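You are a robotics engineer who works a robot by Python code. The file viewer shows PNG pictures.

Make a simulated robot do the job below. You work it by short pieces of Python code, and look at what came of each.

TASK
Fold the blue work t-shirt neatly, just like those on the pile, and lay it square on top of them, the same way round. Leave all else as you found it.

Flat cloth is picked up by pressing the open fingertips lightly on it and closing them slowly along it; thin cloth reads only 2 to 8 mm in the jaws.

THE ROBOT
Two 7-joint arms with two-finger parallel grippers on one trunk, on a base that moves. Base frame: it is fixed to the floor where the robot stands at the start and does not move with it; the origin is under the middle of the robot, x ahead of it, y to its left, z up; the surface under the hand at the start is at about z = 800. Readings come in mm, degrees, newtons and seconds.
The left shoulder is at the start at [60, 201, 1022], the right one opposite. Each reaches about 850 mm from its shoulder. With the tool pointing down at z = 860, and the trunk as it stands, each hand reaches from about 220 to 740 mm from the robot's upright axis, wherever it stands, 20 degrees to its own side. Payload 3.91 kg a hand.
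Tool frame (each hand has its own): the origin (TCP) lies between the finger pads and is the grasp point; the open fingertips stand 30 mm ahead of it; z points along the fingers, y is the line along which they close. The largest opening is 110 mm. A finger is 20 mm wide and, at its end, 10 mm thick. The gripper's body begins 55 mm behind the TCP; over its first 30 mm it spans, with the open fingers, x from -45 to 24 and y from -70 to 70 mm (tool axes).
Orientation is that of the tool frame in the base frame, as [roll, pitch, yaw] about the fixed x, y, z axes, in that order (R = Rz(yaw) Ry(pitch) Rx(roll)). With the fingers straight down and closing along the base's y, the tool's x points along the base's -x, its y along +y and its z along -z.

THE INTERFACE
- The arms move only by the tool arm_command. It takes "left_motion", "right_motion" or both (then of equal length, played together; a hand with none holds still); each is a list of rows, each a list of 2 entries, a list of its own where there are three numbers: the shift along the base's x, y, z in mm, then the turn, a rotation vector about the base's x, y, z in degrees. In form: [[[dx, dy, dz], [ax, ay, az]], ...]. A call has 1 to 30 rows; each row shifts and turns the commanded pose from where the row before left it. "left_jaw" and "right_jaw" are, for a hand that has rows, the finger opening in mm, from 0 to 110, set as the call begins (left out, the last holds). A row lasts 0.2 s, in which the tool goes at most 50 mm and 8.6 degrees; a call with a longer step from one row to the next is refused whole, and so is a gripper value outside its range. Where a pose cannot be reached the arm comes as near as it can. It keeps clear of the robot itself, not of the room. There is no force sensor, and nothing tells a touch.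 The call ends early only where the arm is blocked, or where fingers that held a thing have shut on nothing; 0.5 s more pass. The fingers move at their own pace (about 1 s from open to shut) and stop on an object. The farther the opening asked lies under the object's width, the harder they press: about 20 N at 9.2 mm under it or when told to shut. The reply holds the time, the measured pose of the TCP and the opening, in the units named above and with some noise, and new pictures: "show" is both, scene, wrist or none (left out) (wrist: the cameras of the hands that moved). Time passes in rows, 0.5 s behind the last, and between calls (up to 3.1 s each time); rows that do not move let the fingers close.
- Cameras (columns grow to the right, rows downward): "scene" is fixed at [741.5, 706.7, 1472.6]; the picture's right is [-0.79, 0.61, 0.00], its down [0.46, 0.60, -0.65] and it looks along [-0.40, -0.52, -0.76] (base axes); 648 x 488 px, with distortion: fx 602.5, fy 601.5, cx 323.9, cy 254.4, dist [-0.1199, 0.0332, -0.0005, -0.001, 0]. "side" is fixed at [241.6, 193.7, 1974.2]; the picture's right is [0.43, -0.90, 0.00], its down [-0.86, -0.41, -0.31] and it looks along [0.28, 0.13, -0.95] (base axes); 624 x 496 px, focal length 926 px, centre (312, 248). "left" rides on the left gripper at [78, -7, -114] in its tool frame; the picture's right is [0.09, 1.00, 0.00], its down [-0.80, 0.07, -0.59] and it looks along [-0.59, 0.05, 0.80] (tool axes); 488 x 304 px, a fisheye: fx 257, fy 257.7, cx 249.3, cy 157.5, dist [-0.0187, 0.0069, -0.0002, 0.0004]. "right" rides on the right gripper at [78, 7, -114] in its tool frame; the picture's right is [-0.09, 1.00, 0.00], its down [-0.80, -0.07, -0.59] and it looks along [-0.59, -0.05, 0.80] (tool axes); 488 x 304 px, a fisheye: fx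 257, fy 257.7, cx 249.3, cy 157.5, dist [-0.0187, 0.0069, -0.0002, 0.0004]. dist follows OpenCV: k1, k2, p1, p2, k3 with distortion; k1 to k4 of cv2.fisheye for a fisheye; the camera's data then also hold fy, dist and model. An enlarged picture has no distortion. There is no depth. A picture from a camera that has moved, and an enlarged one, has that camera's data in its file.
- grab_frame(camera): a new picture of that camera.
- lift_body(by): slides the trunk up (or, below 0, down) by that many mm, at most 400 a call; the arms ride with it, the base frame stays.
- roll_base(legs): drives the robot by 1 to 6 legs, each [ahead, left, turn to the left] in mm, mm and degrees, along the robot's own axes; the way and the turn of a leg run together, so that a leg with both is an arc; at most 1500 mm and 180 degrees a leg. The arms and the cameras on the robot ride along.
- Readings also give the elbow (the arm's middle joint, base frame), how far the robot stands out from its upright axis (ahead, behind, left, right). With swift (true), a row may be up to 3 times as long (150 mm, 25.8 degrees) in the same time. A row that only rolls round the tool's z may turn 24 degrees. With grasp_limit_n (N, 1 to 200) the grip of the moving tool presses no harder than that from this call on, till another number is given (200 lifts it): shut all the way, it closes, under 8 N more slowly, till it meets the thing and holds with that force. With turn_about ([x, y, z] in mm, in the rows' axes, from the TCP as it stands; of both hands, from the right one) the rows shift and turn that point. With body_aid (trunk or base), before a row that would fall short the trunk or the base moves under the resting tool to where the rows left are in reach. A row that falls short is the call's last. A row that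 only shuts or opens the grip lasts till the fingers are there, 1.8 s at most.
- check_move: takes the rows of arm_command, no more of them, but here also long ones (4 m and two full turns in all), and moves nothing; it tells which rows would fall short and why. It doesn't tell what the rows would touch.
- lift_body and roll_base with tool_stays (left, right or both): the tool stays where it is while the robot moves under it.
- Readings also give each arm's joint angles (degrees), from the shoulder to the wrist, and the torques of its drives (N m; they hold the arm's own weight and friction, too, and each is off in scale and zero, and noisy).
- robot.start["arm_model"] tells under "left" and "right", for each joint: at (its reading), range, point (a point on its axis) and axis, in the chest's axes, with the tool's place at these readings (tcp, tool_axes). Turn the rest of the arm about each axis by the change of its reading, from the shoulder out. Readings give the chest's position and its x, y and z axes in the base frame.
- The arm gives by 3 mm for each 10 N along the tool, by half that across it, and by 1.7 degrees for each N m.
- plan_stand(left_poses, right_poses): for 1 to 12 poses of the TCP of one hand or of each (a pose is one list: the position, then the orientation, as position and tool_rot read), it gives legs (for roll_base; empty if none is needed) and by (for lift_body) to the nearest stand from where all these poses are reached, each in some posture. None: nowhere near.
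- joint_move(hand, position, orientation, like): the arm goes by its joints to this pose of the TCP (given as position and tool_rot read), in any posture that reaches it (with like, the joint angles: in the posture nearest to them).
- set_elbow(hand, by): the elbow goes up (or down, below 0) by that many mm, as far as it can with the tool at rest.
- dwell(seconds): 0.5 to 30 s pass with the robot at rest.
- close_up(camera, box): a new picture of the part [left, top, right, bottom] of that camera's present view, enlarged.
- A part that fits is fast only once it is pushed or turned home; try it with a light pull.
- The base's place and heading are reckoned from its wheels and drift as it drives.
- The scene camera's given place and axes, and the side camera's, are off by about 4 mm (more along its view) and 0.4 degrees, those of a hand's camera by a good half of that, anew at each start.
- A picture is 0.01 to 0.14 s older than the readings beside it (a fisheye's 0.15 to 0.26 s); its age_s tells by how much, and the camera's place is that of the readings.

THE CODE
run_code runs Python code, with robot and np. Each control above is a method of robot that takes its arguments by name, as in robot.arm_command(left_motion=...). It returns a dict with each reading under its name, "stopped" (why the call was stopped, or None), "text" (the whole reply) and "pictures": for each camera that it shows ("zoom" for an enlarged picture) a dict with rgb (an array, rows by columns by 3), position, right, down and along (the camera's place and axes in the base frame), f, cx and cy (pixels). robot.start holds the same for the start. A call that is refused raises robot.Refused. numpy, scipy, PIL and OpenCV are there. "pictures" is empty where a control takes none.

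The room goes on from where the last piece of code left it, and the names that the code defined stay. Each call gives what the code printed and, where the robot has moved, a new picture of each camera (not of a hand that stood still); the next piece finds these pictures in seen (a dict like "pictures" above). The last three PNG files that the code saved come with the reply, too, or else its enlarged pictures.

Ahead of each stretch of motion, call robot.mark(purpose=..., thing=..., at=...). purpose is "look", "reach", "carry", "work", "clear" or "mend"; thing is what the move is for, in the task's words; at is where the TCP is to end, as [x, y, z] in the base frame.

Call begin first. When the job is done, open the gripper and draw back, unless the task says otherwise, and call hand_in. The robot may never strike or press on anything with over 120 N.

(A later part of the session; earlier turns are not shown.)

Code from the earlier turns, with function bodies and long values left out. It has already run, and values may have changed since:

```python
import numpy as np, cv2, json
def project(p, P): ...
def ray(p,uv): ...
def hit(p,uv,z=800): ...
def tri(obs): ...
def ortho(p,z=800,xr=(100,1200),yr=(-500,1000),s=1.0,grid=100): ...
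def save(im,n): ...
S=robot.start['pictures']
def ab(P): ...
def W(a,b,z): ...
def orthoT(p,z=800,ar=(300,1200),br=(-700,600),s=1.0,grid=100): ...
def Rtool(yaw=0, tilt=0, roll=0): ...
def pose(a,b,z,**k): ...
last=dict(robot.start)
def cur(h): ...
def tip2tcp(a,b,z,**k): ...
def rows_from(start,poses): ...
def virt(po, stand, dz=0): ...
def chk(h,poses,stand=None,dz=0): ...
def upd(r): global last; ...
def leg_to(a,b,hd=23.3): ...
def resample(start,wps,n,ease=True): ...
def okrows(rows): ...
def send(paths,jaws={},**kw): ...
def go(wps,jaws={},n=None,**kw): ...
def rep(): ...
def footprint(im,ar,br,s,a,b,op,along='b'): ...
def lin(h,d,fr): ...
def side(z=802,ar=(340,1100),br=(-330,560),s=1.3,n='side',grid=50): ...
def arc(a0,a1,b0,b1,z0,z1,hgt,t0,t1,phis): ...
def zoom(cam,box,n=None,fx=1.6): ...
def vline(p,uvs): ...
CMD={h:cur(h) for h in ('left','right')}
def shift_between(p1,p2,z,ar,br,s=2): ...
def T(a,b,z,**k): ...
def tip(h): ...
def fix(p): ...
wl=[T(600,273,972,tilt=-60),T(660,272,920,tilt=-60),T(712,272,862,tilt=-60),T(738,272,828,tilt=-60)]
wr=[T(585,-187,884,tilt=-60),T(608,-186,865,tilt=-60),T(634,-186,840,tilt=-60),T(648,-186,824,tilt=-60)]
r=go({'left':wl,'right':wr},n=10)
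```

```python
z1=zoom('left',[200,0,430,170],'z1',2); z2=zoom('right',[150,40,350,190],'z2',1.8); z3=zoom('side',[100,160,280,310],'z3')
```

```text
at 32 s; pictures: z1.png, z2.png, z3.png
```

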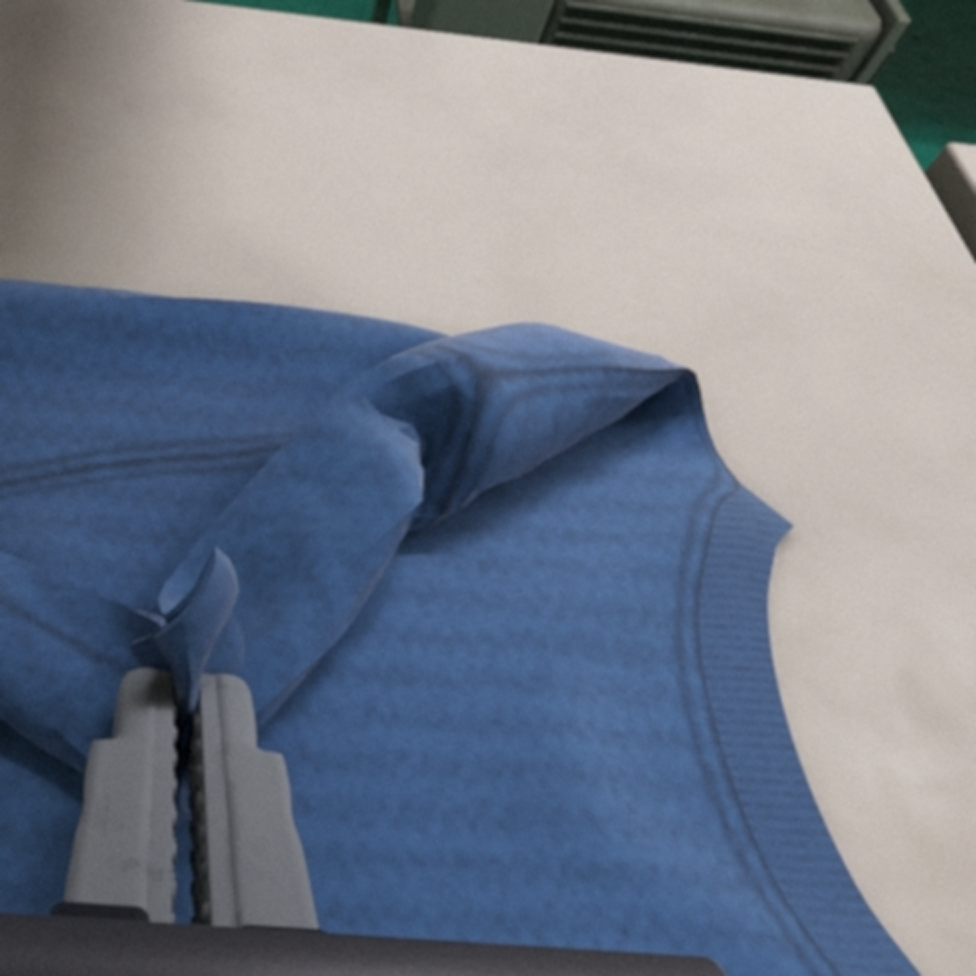

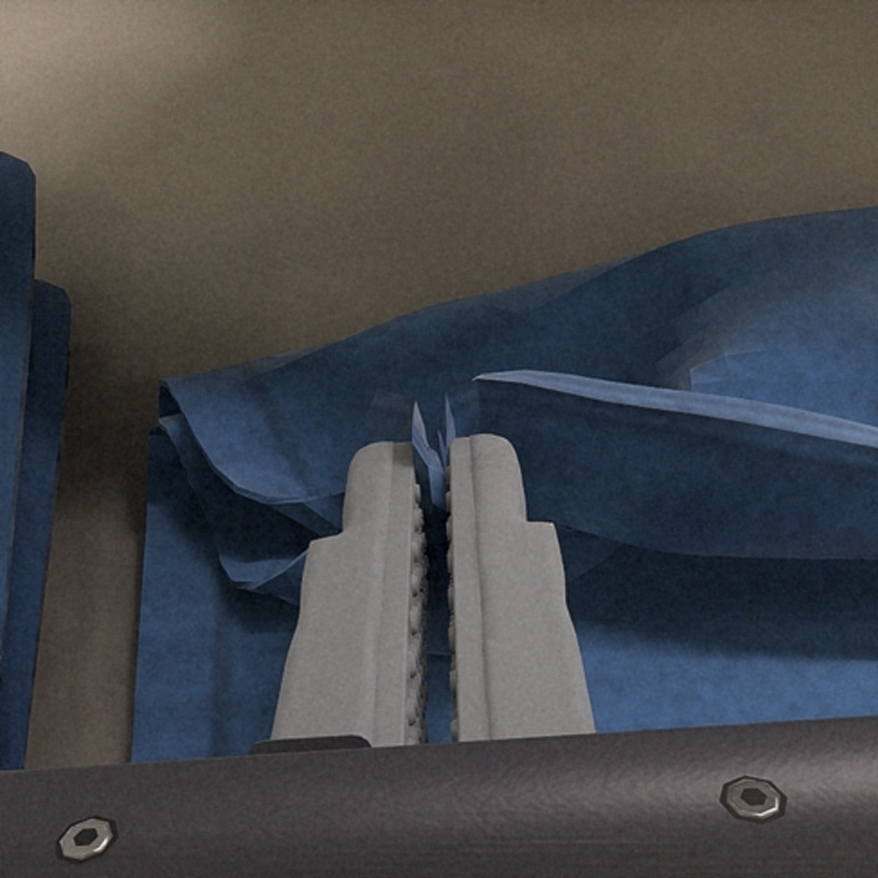

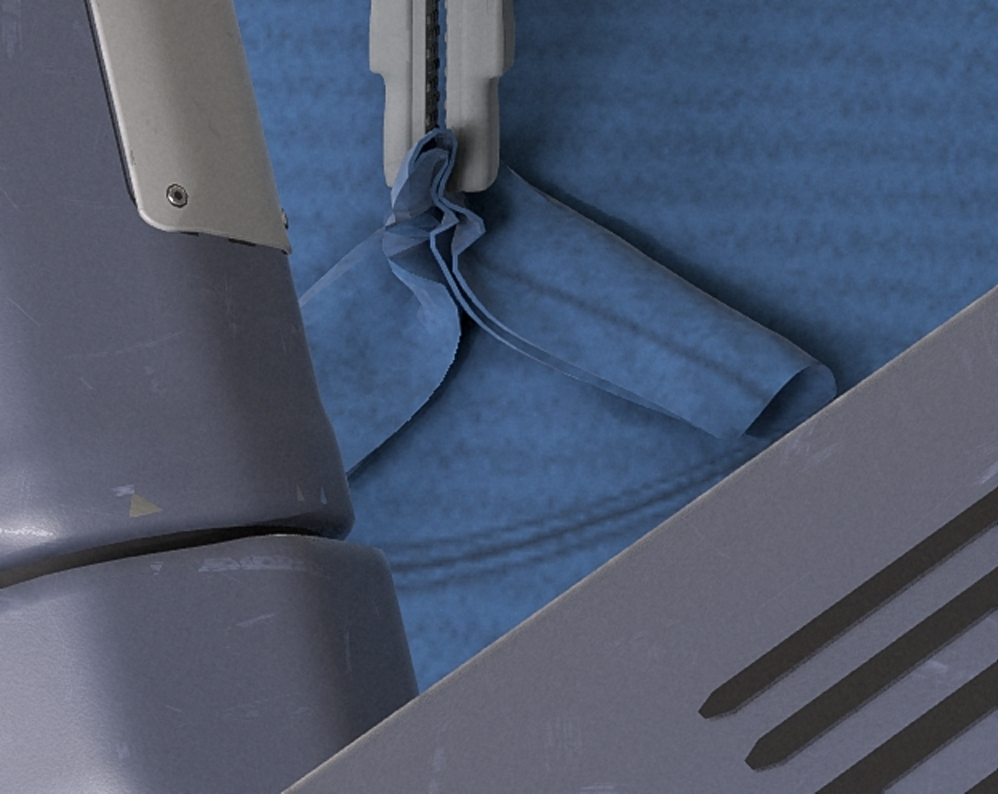

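```python
r=go({'left':[T(762,279,826,tilt=-62)],'right':[T(670,-187,824,tilt=-63)]},n=3)
def hands(n='h',z=808,ar=(520,860),bl=(60,520),brr=(-330,60),s=1.6):
    l=fix(robot.grab_frame(camera='left')['pictures']['left']); rr=fix(robot.grab_frame(camera='right')['pictures']['right'])
    save(np.hstack([orthoT(l,z,ar,bl,s,50),orthoT(rr,z,ar,brr,s,50)]),n); return l,rr
def scn(n='sc',z=810,ar=(450,900),br=(-300,520),s=1.4):
    p=robot.grab_frame(camera='scene')['pictures']['scene']; save(orthoT(p,z,ar,br,s,50),n); return p
hands(); scn()
```

```text
left tip [763.2 278.6 825.1] err [ 1.2 -0.4 -0.9] rot err 0.2 open 3.8 tq [-8.12, -20.18, 2.3, -1.97, -0.04, 1.04, -0.13]
right tip [ 669.6 -186.6  824.2] err [-0.5  0.3  0.3] rot err 0.3 open 4.1 tq [-5.74, -17.25, 0.77, -0.29, -0.07, 0.62, -0.2]
t 32.7 chest z 1139.7
at 33 s; pictures: scene, right, left, side, h.png, sc.png
```

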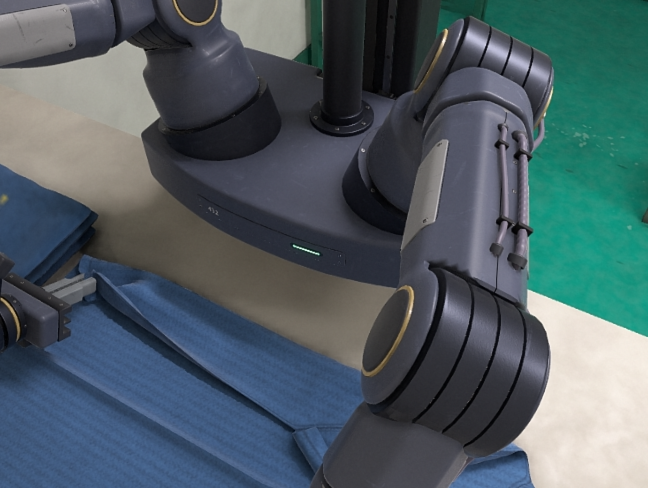

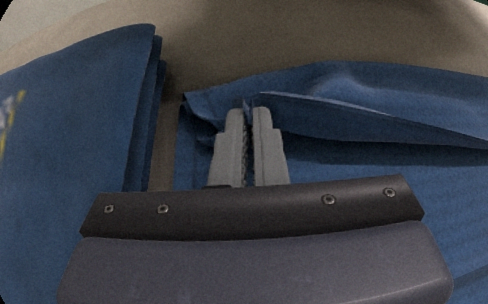

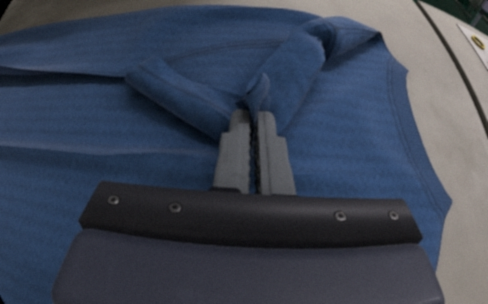

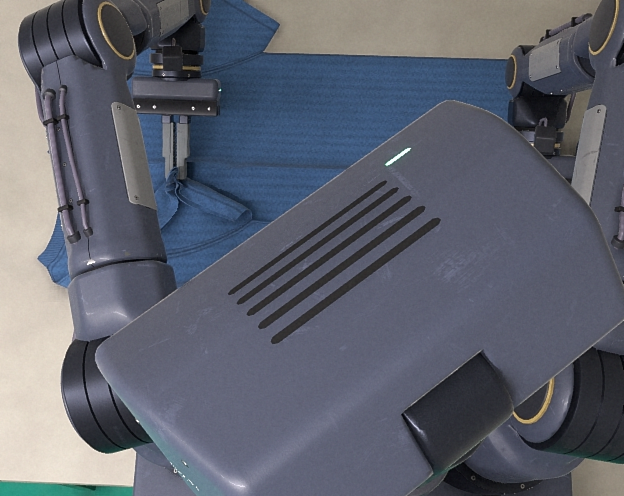

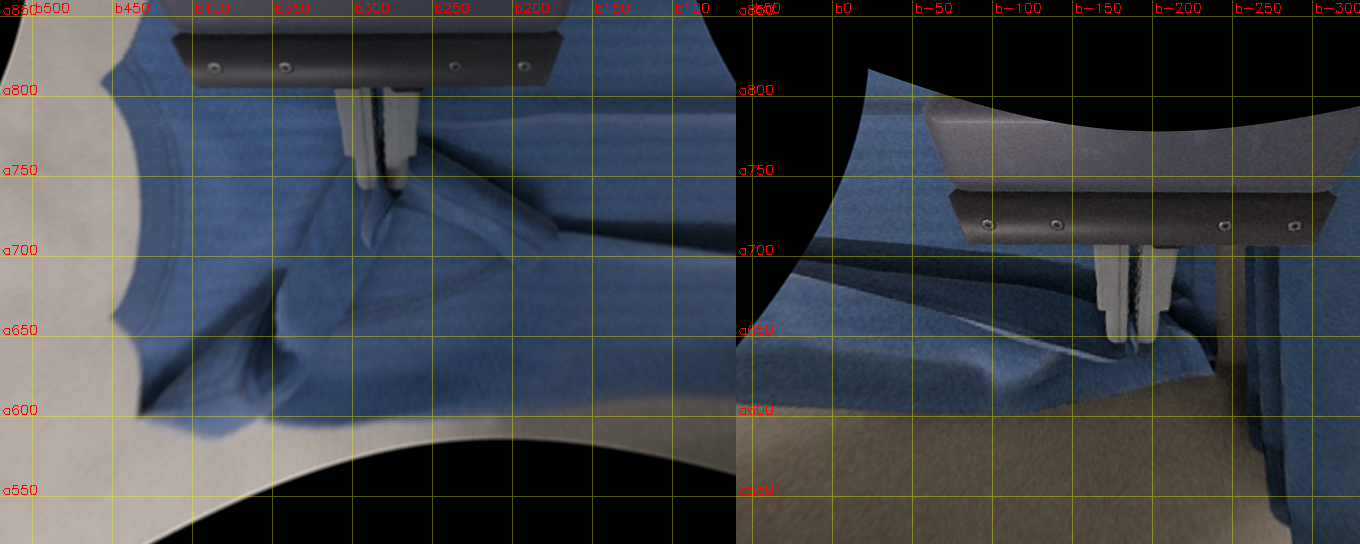

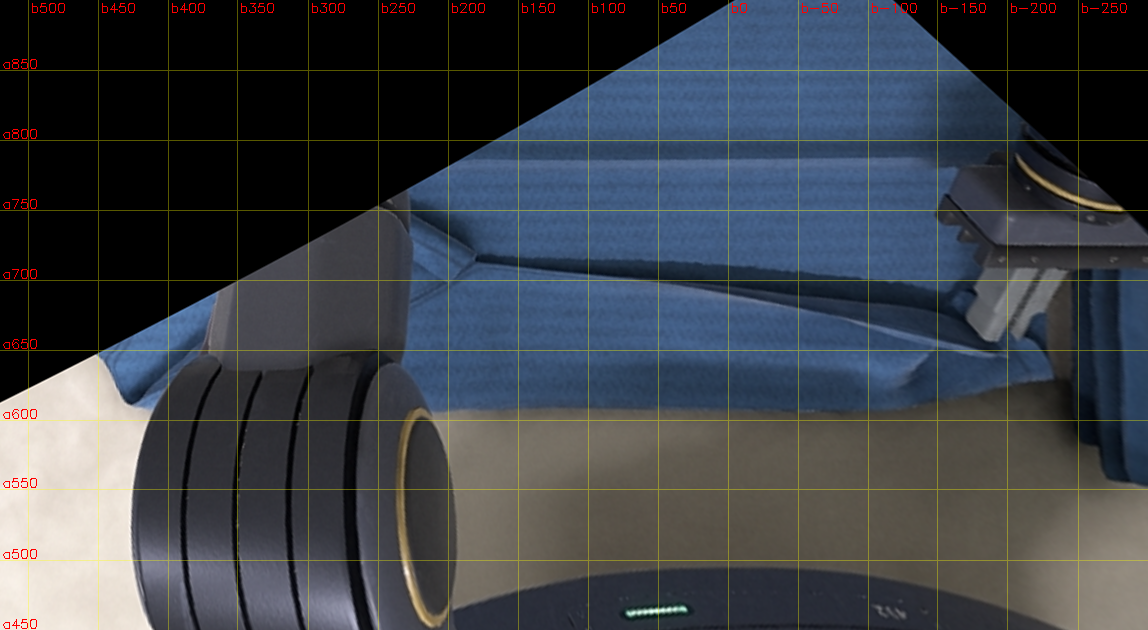

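```python
robot.mark(purpose='mend',thing='ridge in the blue t-shirt',at=[float(x) for x in T(734,272,826,tilt=-62)[0]])
r=go({'left':[T(734,272,826,tilt=-62)],'right':[T(643,-187,824,tilt=-63)]},n=3)
hands(); scn()
```

```text
left tip [735.1 271.7 825.1] err [ 1.1 -0.3 -0.9] rot err 0.2 open 3.8 tq [-7.64, -18.47, 3.35, -1.33, 0.45, 1.41, -0.05]
right tip [ 642.3 -187.1  824.1] err [-0.7 -0.2  0.2] rot err 0.3 open 4.1 tq [-5.79, -16.2, 1.73, 0.72, -0.06, 0.81, -0.22]
t 33.9 chest z 1139.7
at 34 s; pictures: scene, right, left, side, h.png, sc.png
```

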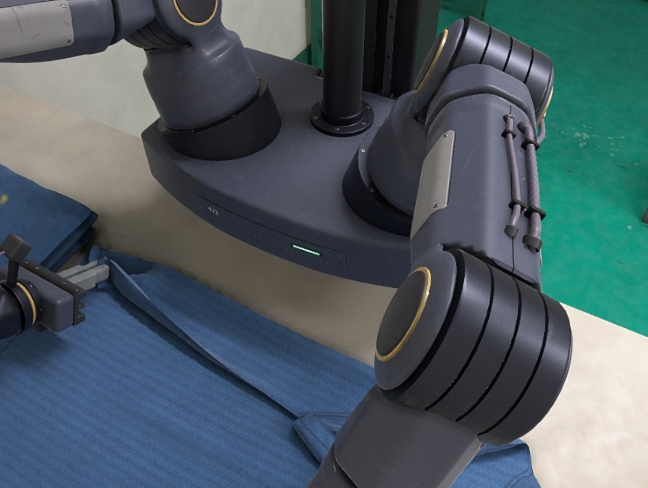

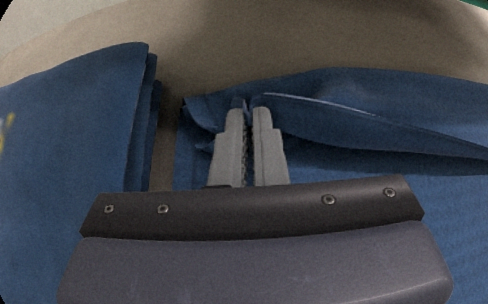

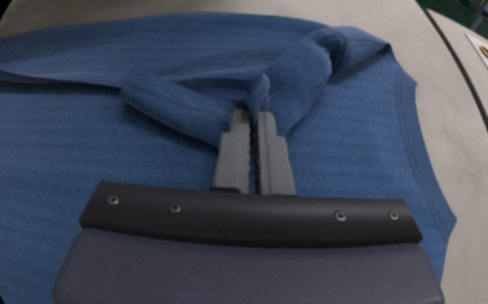

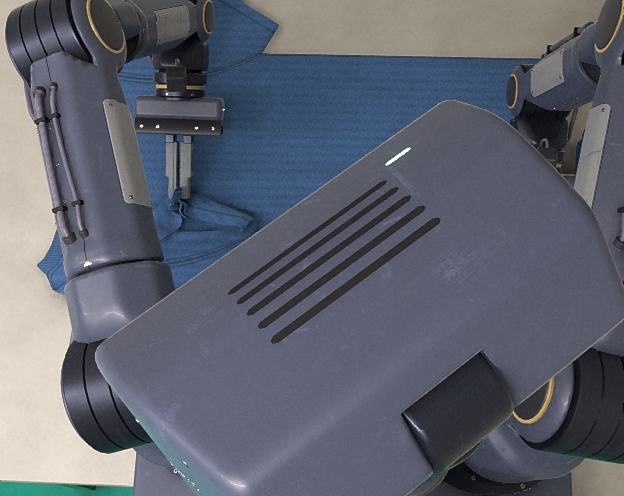

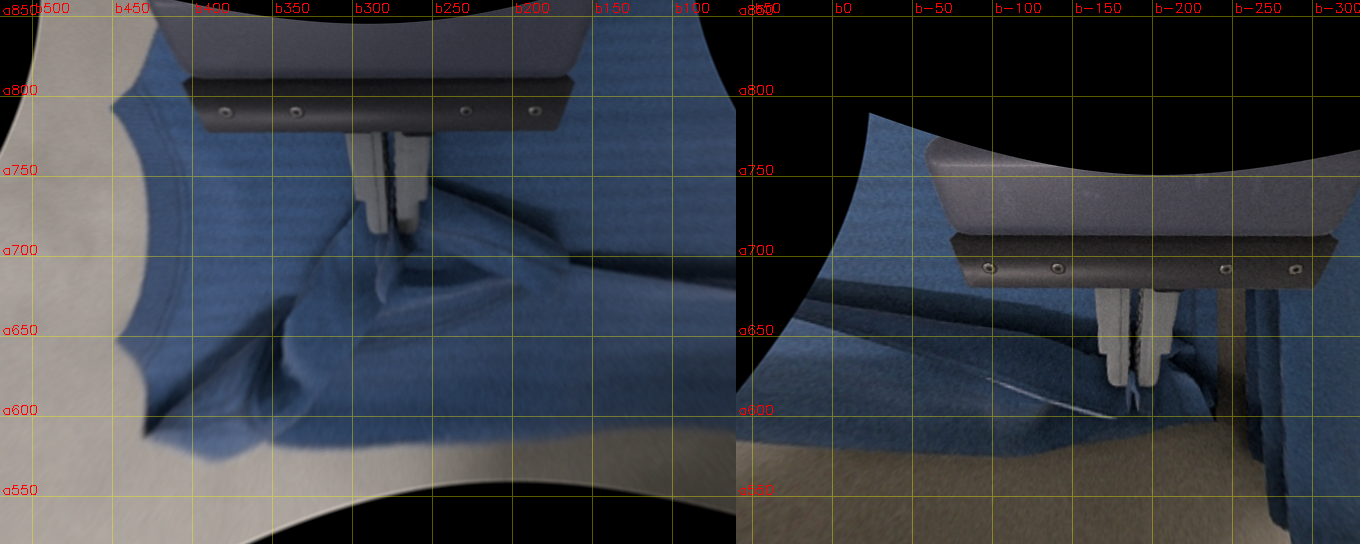

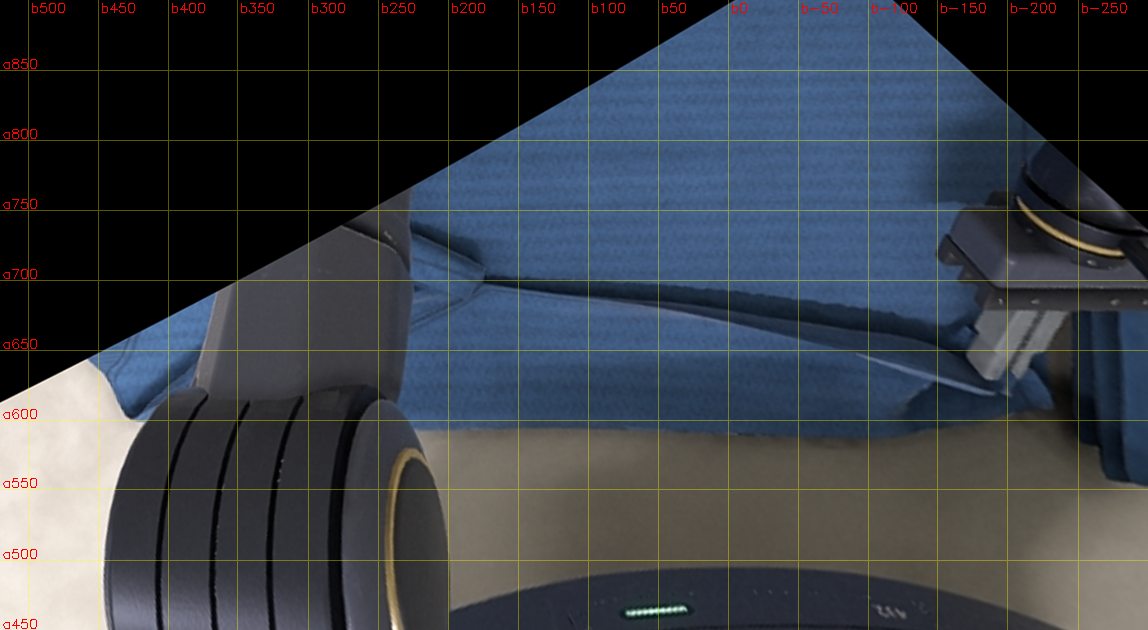

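```python
robot.mark(purpose='clear',thing='near side of the blue t-shirt',at=[float(x) for x in T(830,280,880,tilt=-45)[0]])
PL=[T(734,272,826,tilt=-62),T(740,273,826,tilt=-62),T(752,275,827,tilt=-62),T(770,278,830,tilt=-62),T(792,280,842,tilt=-58),T(814,280,862,tilt=-52),T(830,280,882,tilt=-45)]
PR=[T(643,-187,824,tilt=-63),T(648,-187,824,tilt=-63),T(660,-187,825,tilt=-63),T(680,-186,829,tilt=-62),T(705,-184,842,tilt=-58),T(730,-182,862,tilt=-52),T(750,-180,882,tilt=-45)]
r=send({'left':PL,'right':PR},jaws={'left':30,'right':30})
hands(); scn()
```

```text
left tip [830.  279.5 881.7] err [ 0.  -0.4 -0.3] rot err 0.2 open 29.6 tq [-8.8, -20.6, 3.75, -2.32, 0.32, 1.27, -0.08]
right tip [ 749.2 -179.2  882.1] err [-0.8  0.7  0.2] rot err 0.1 open 29.9 tq [-5.93, -17.14, 1.57, -2.37, -0.04, 0.75, -0.29]
t 37.1 chest z 1140.2
at 37 s; pictures: scene, right, left, side, h.png, sc.png
```

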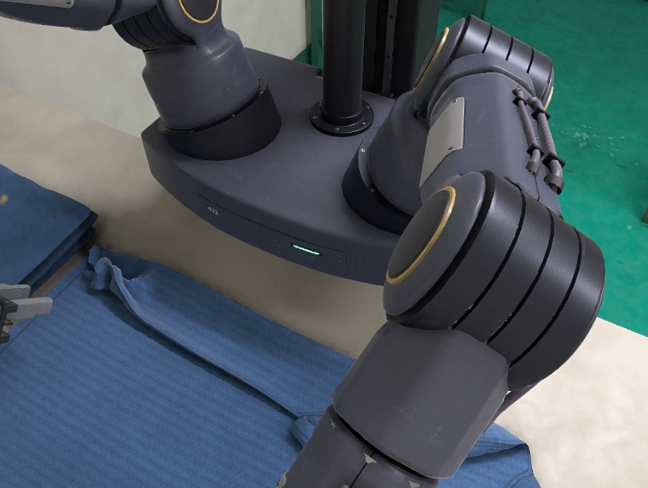

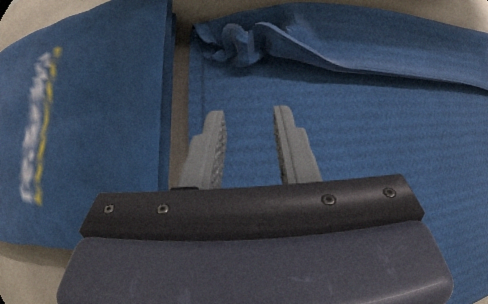

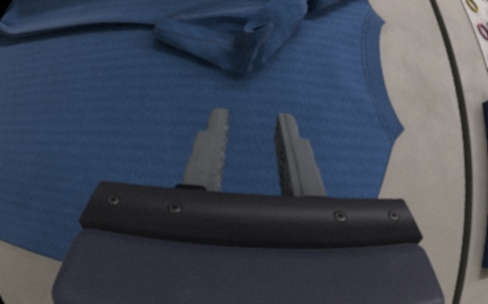

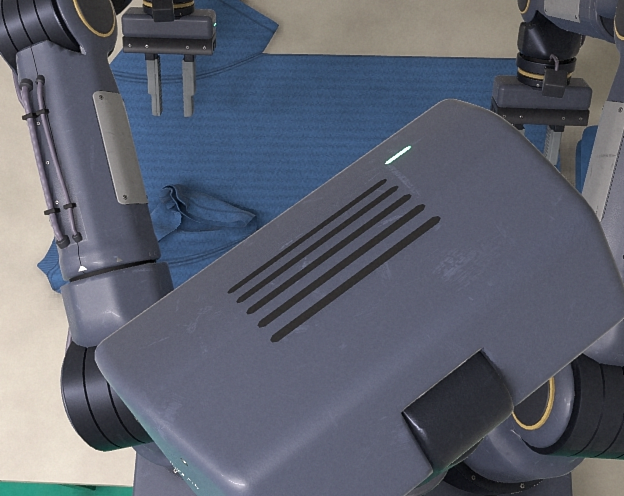

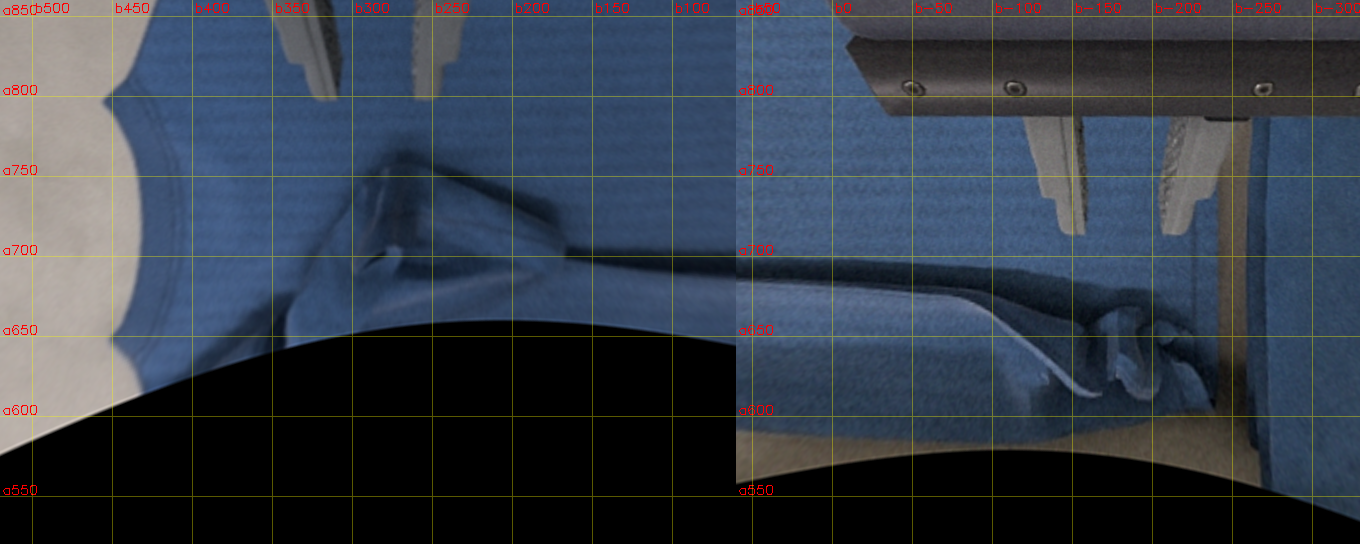

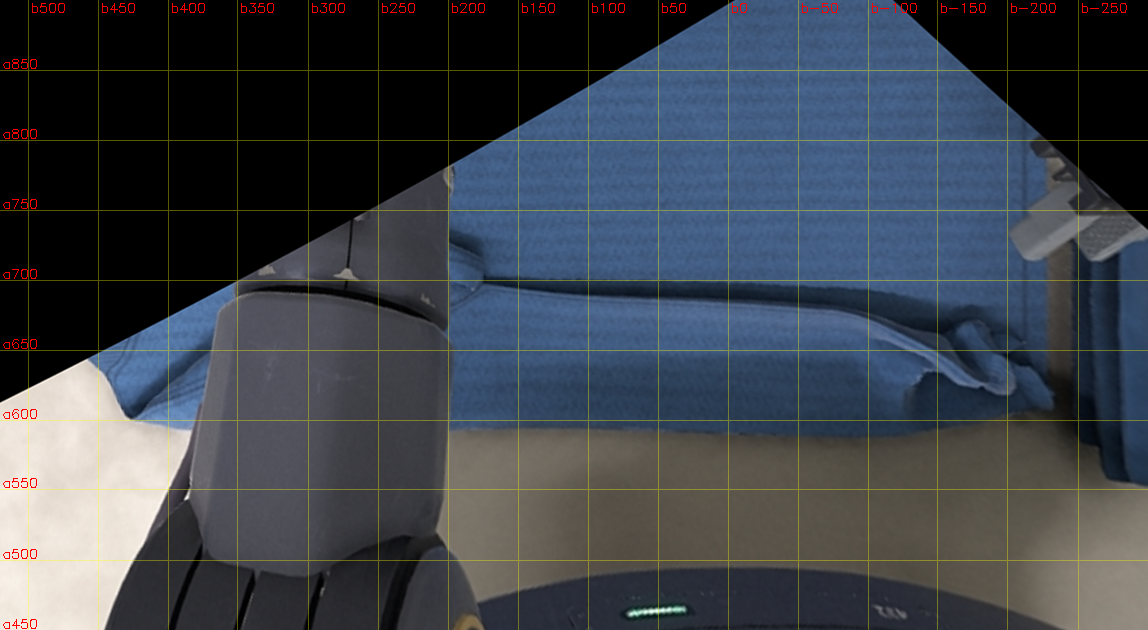

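```python
z1=zoom('scene',[65,225,185,335],'z1',1.8); z2=zoom('right',[180,0,320,100],'z2',2); z3=zoom('side',[130,165,280,285],'z3',1.8)
```

```text
at 37 s; pictures: z1.png, z2.png, z3.png
```

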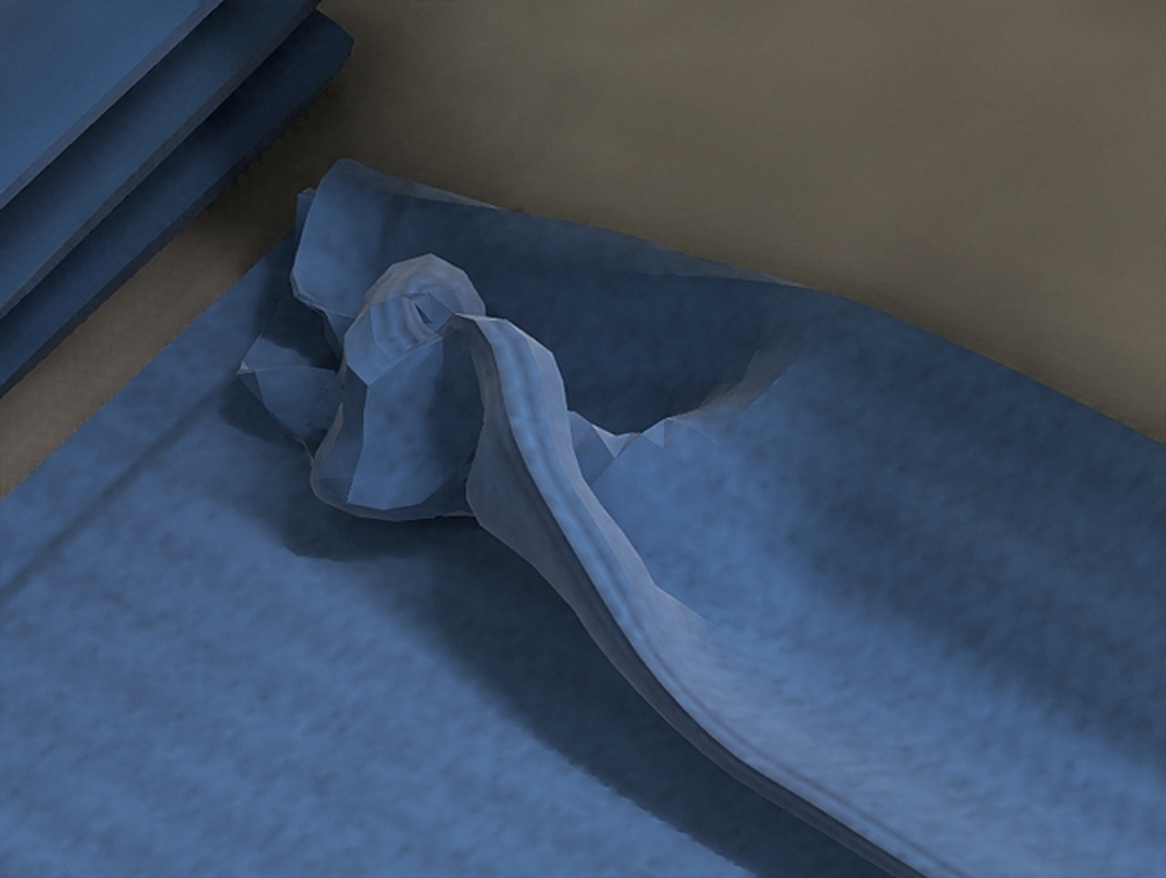

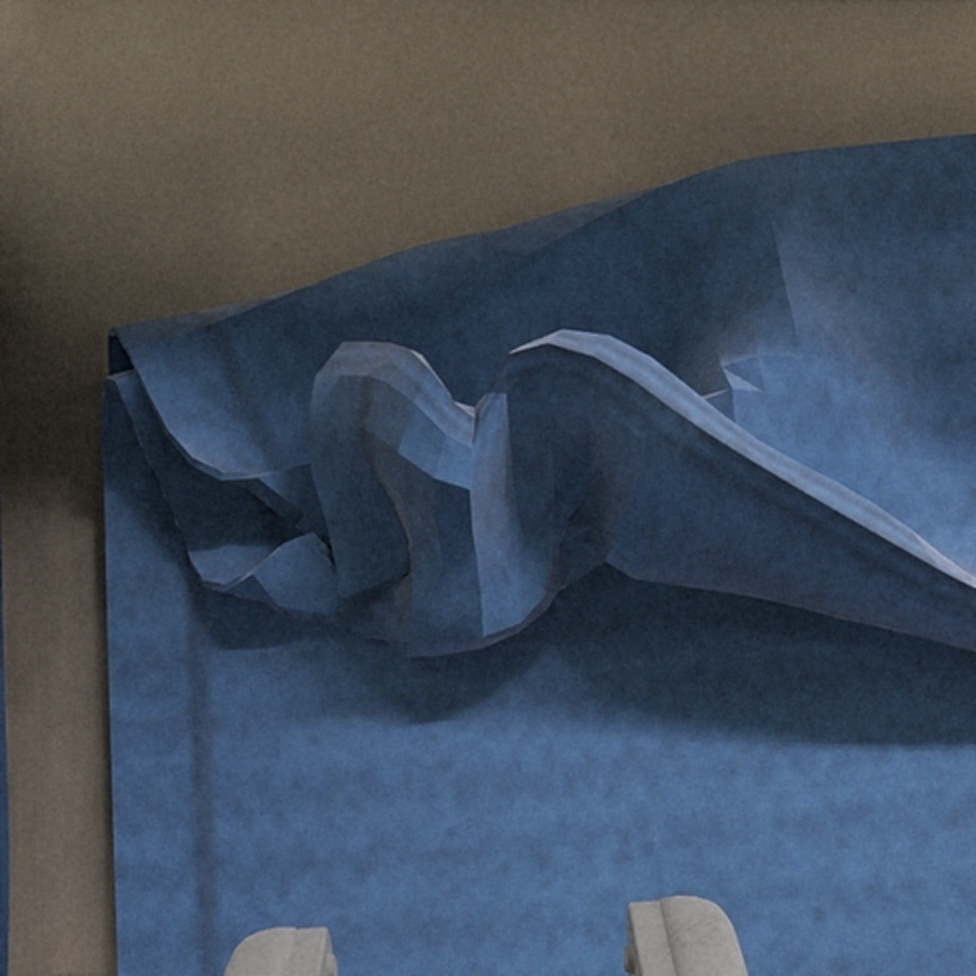

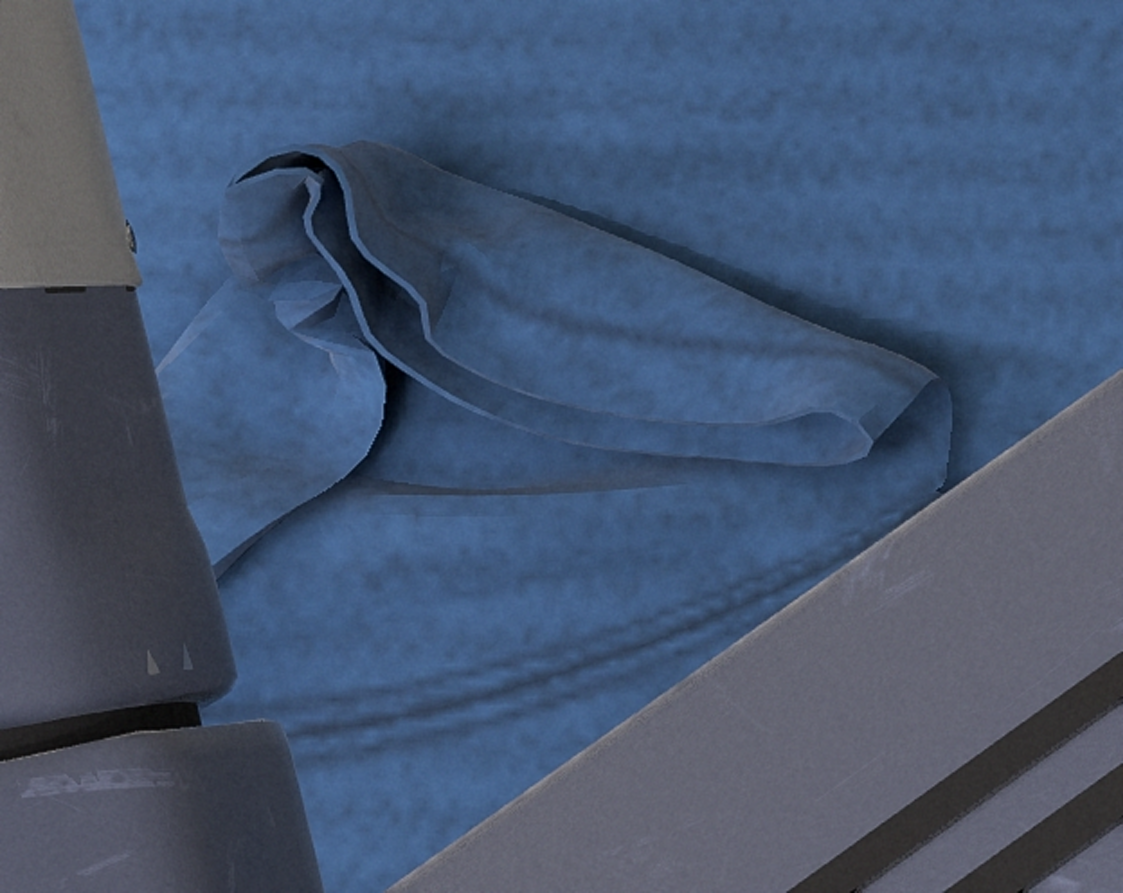

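```python
z2f=fix(z2)
for nm,u1,u2 in [('crease corner',(340,160),(112,330)),('inner loop',(240,372),(205,582)),('arc top',(430,255),(345,343)),('arc top2',(430,255),(400,345)),('arc left',(345,345),(315,400)),('side start',(455,315),(512,350)),('side top',(510,322),(562,330)),('pouch',(350,503),(483,636)),('pleat',(365,385),(472,488)),('outer loop',(292,285),(190,460))]:
    X,res=tri([(z1,np.array(u1)/1.8),(z2f,np.array(u2)/2)]); print(nm,ab(X),res)
z4=zoom('left',[140,0,340,100],'z4',2); z4f=fix(z4)
z5=zoom('right',[190,10,290,80],'z5',2)
```

```text
crease corner [ 603.8 -238.   804.1] [array([ 0.2, -6.3]), array([3.4, 6.4])]
inner loop [ 646.8 -225.9  793.8] [array([ 1.9, -7.1]), array([2.5, 7.1])]
arc top [ 619.8 -196.3  815.7] [array([ 0.7, -5.8]), array([2.4, 6.2])]
arc top2 [ 626.3 -187.2  824.9] [array([ 0.1, -0.6]), array([0.2, 0.6])]
arc left [ 637.5 -199.3  816.4] [array([  3.1, -24.7]), array([10.7, 26.3])]
side start [ 636.4 -169.3  831.5] [array([ 1., -6.]), array([2.1, 6.8])]
side top [ 631.8 -161.5  829. ] [array([ 1. , -5.6]), array([1.8, 6.4])]
pouch [ 665.6 -177.6  803.3] [array([ 1.3, -3.5]), array([0.7, 3.6])]
pleat [ 653.5 -177.1  824.9] [array([ 1.2, -4.7]), array([1.4, 5.2])]
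outer loop [ 630.2 -225.2  803. ] [array([ 1.3, -8.8]), array([3.8, 8.9])]
at 37 s; pictures: z4.png, z5.png
```

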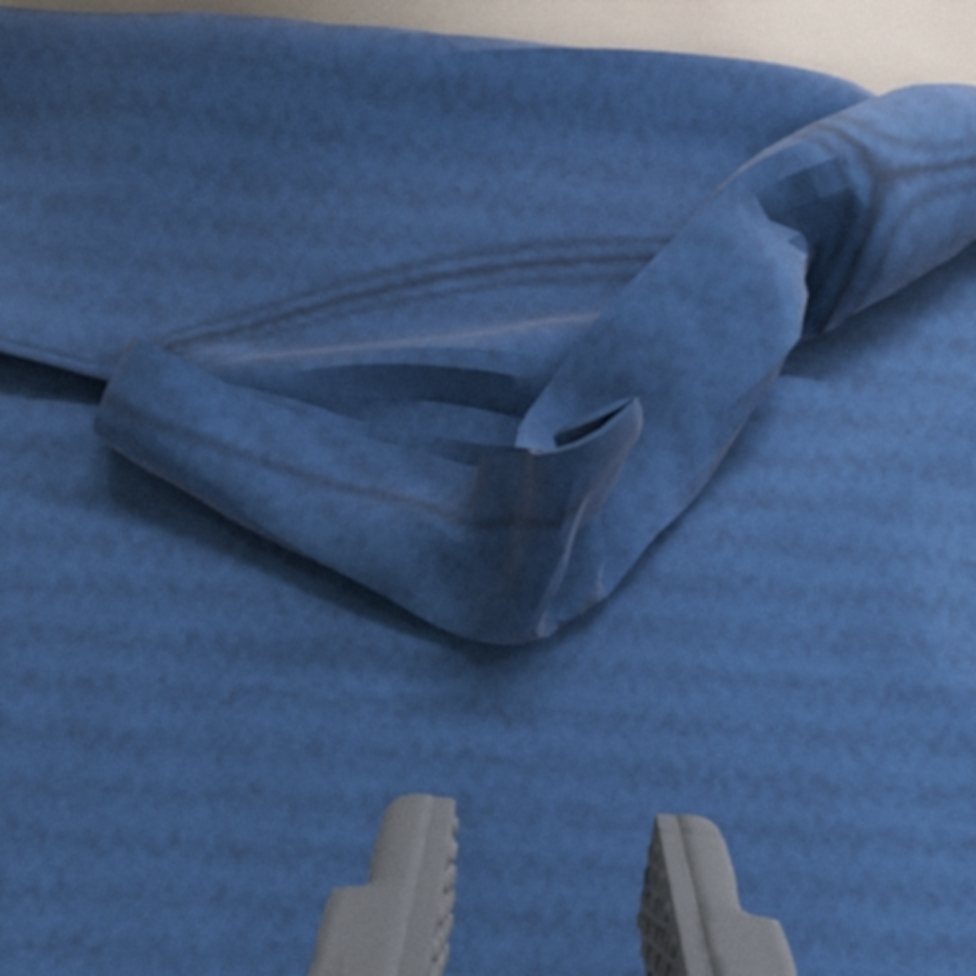

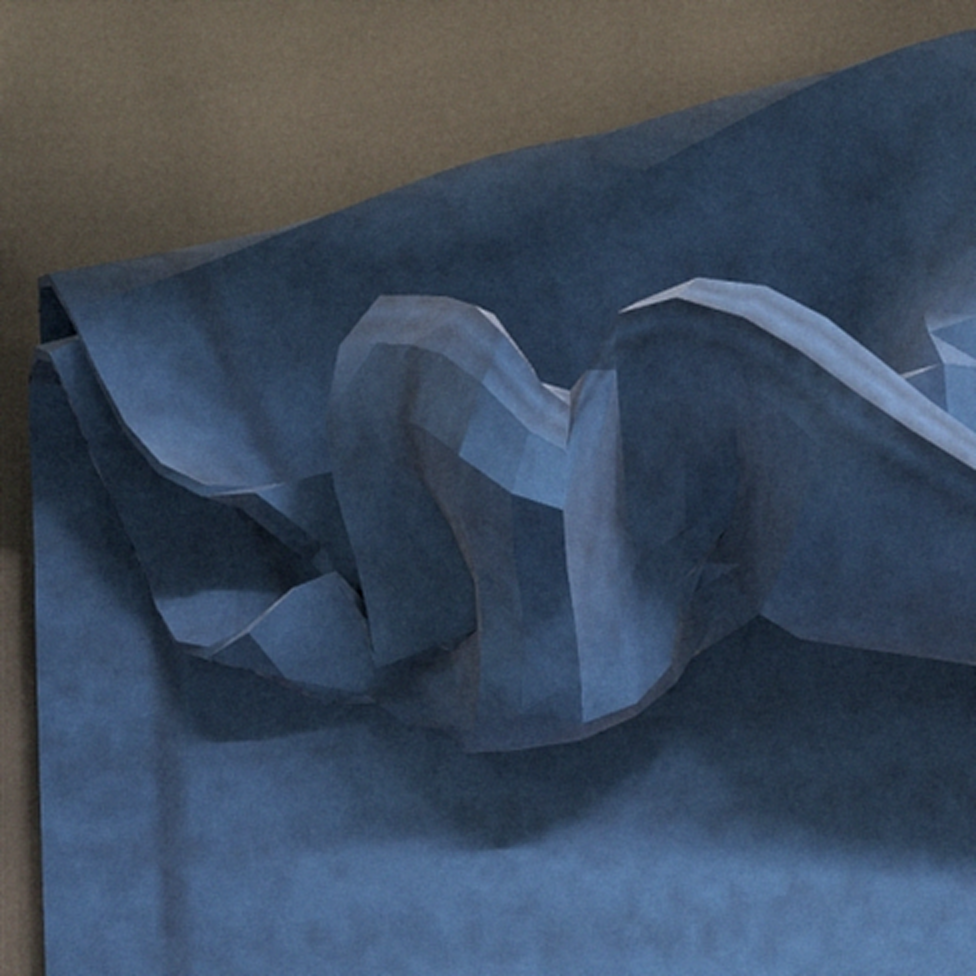

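```python
def fixs(p):
    q=dict(p); q['position']=np.asarray(p['position'])+W(1.5,-6.5,0); return q
for nm,u1,u2 in [('crease corner',(340,160),(112,330)),('inner loop',(240,372),(205,582)),('arc top',(430,255),(345,343)),('arc top2',(470,280),(410,350)),('side start',(455,315),(512,350)),('side top',(510,322),(562,330)),('pouch',(350,503),(483,636)),('pleat',(365,385),(472,488)),('outer loop',(292,285),(190,460))]:
    X,res=tri([(fixs(z1),np.array(u1)/1.8),(z2f,np.array(u2)/2)]); print(nm,ab(X),res)
for nm,u1,u2 in [('tip',(232,183),(637,400)),('cuff ridge',(335,160),(535,455)),('lower corner',(872,447),(130,342)),('lower fold',(940,378),(97,430))]:
    X,res=tri([(z3,np.array(u1)/1.8),(z4f,np.array(u2)/2)]); print(nm,ab(X),res)
im=S['scene']['rgb'][50:180,170:310]; save(cv2.resize(im,None,fx=6,fy=6,interpolation=cv2.INTER_CUBIC),'z1')
print('skirting foot', ab(hit(fixs(S['scene']),[[213,164],[288,95]],0)), ab(hit(S['right'],[[91,41],[126,87]],0)))
zz=zoom('left',[0,200,90,304],'z2',1.6); zz2=zoom('right',[0,200,90,304],'z3',1.6)
```

```text
crease corner [ 610.9 -235.7  813.5] [array([ 0.2, -4.6]), array([2.6, 4.8])]
inner loop [ 653.  -223.6  804. ] [array([ 1.9, -7. ]), array([2.6, 7.2])]
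arc top [ 626.  -195.5  824. ] [array([ 0.6, -4.7]), array([2. , 5.1])]
arc top2 [ 626.9 -185.5  822.9] [array([ 0.5, -3.3]), array([1.3, 3.6])]
side start [ 642.  -169.5  839. ] [array([ 0.9, -5.2]), array([1.9, 6.1])]
side top [ 637.3 -161.9  836.4] [array([ 0.8, -4.8]), array([1.6, 5.6])]
pouch [ 670.7 -177.4  812. ] [array([ 1.6, -4.1]), array([0.9, 4.4])]
pleat [ 658.9 -176.9  833. ] [array([ 1.2, -4.6]), array([1.4, 5.2])]
outer loop [ 636.7 -223.1  812.6] [array([ 1.2, -7.9]), array([3.6, 8.3])]
tip [732.8 294.6 861.7] [array([4.6, 0.1]), array([ 3.6, -0.3])]
cuff ridge [741.1 277.  854.4] [array([ 9.1, -0.6]), array([ 7.1, -0.8])]
lower corner [702.5 182.8 826.5] [array([ 7.5, -3.1]), array([ 5.6, -1.3])]
lower fold [718.9 173.3 817.2] [array([ 4.5, -2.2]), array([ 3.4, -0.9])]
skirting foot [[-344.  -843.7    0. ]
 [-861.6 -829.1    0. ]] [[ 100.6 -851.9    0. ]
 [ 400.4 -842.3    0. ]]
at 37 s; pictures: z1.png, z2.png, z3.png
```

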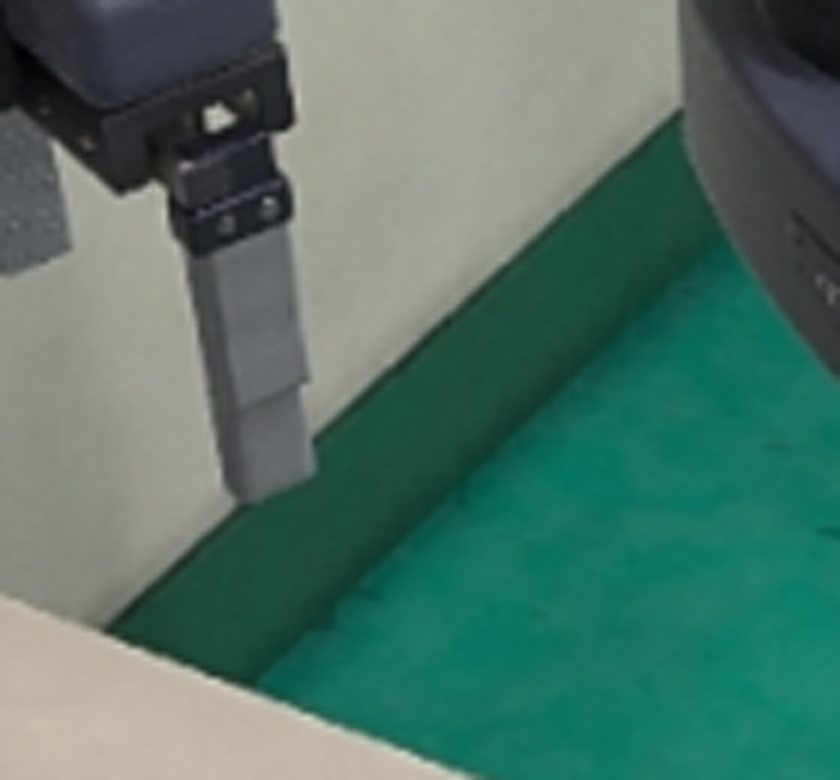

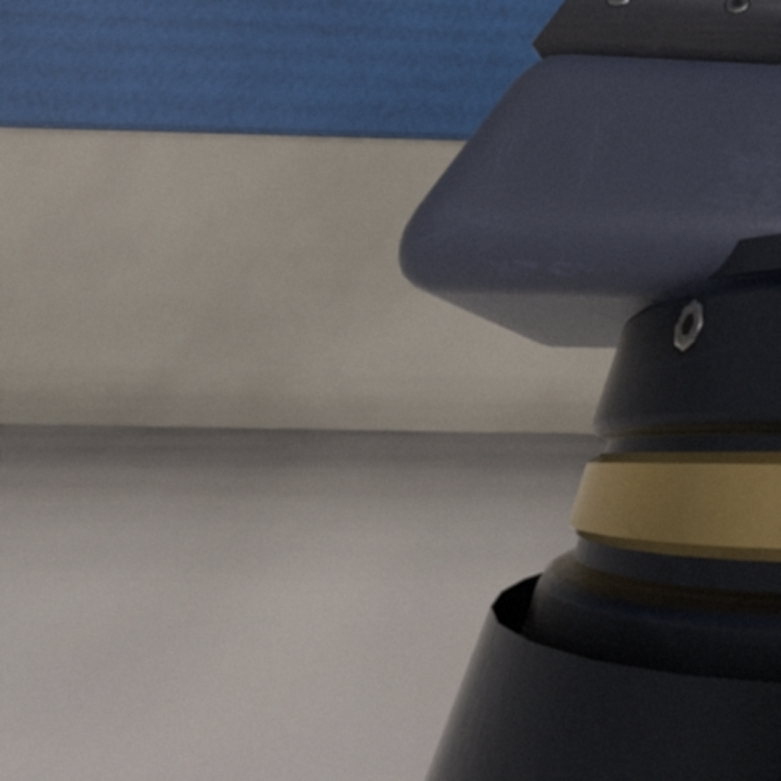

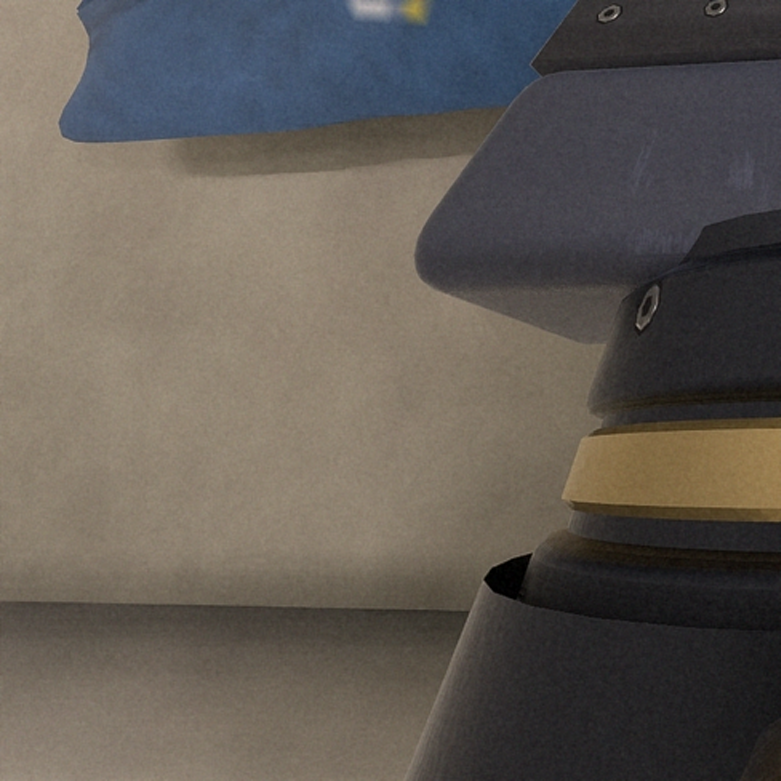

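```python
YL,YR=90,-90
def dense(h,wps,n=28): return resample(cur(h),wps,n,ease=False)
L=[T(790,286,900,yaw=45,tilt=-20),T(738,289,885,yaw=YL),T(738,289,846,yaw=YL),T(732,294,995,yaw=YL,tilt=-30),T(830,292,821,yaw=YL,tilt=-50)]
Rr=[T(690,-190,890,yaw=-45,tilt=-20),T(632,-199,850,yaw=YR),T(632,-199,817,yaw=YR),T(618,-225,918,yaw=YR,tilt=-35),T(580,-228,898,yaw=YR,tilt=-40),T(695,-228,820,yaw=YR,tilt=-40)]
print(chk('left',L)); print(chk('right',Rr)); print(last['left_joint angles'],last['right_joint angles'])
```

```text
every row is in reach
every row is in reach
[9.9, 69.8, 7.0, 58.0, -24.3, 98.5, 10.2] [-0.7, 60.1, -10.5, 83.3, -10.8, 81.2, 6.5]
at 37 s; pictures: scene, side
```

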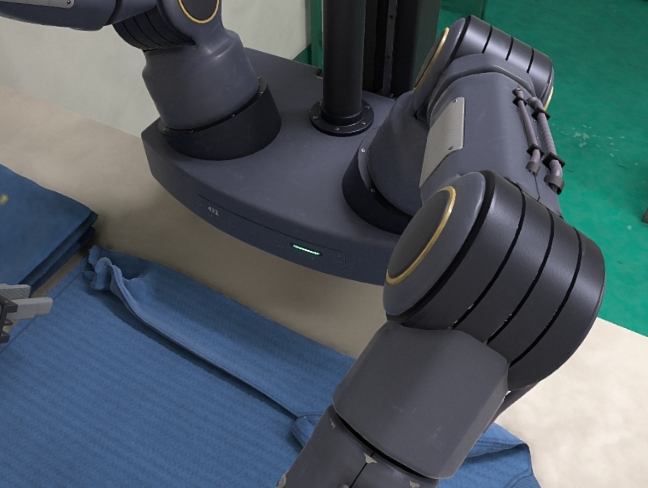

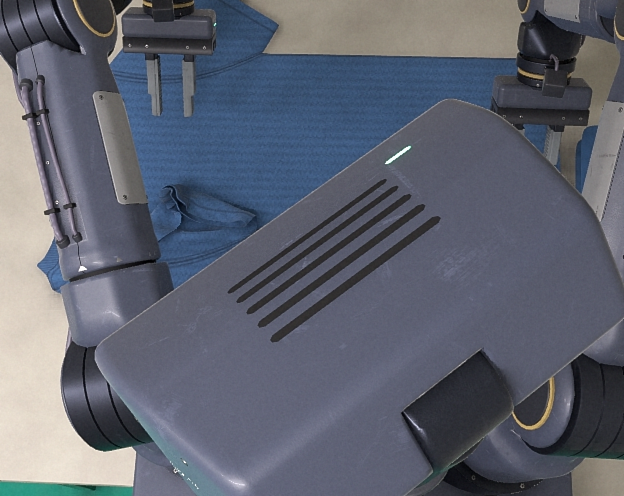

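```python
robot.mark(purpose='mend',thing='curled sleeve tip and hem corner of the blue t-shirt',at=[float(x) for x in T(738,289,846,yaw=YL)[0]])
r=go({'left':[T(780,286,897,yaw=50,tilt=-18),T(738,289,876,yaw=YL)],'right':[T(682,-190,885,yaw=-50,tilt=-18),T(632,-199,850,yaw=YR)]},jaws={'left':40,'right':40})
def zoomo(cam,box,n,pts=[],fx=2):
    z=robot.close_up(camera=cam,box=box)['pictures']['zoom']
    z=fix(z) if cam in('left','right') else (fixs(z) if cam=='scene' else z)
    im=cv2.resize(z['rgb'],None,fx=fx,fy=fx,interpolation=cv2.INTER_CUBIC)
    im=np.clip(im.astype(float)*1.35,0,255).astype(np.uint8)
    for q in pts:
        u=project(z,W(*q))*fx; cv2.circle(im,(int(u[0]),int(u[1])),5,(255,0,0),1)
    save(im,n); return z
zl2=zoomo('left',[150,20,350,200],'z1',[(733,295,861),(741,277,854)]); zr2=zoomo('right',[150,20,350,200],'z2',[(626,-195,824),(659,-177,833),(611,-236,813)])
```

```text
left tip [737.9 288.4 875.6] err [-0.  -0.6 -0.4] rot err 0.2 open 39.7 tq [-5.8, -12.12, 1.7, -1.33, 0.19, 0.26, -0.01]
right tip [ 631.8 -199.1  850. ] err [-0.2 -0.1  0. ] rot err 0.1 open 40.0 tq [-4.13, -9.11, 0.68, 1.42, -0.13, -0.02, -0.23]
t 40.6 chest z 1140.2
at 41 s; pictures: scene, right, left, side, z1.png, z2.png
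```

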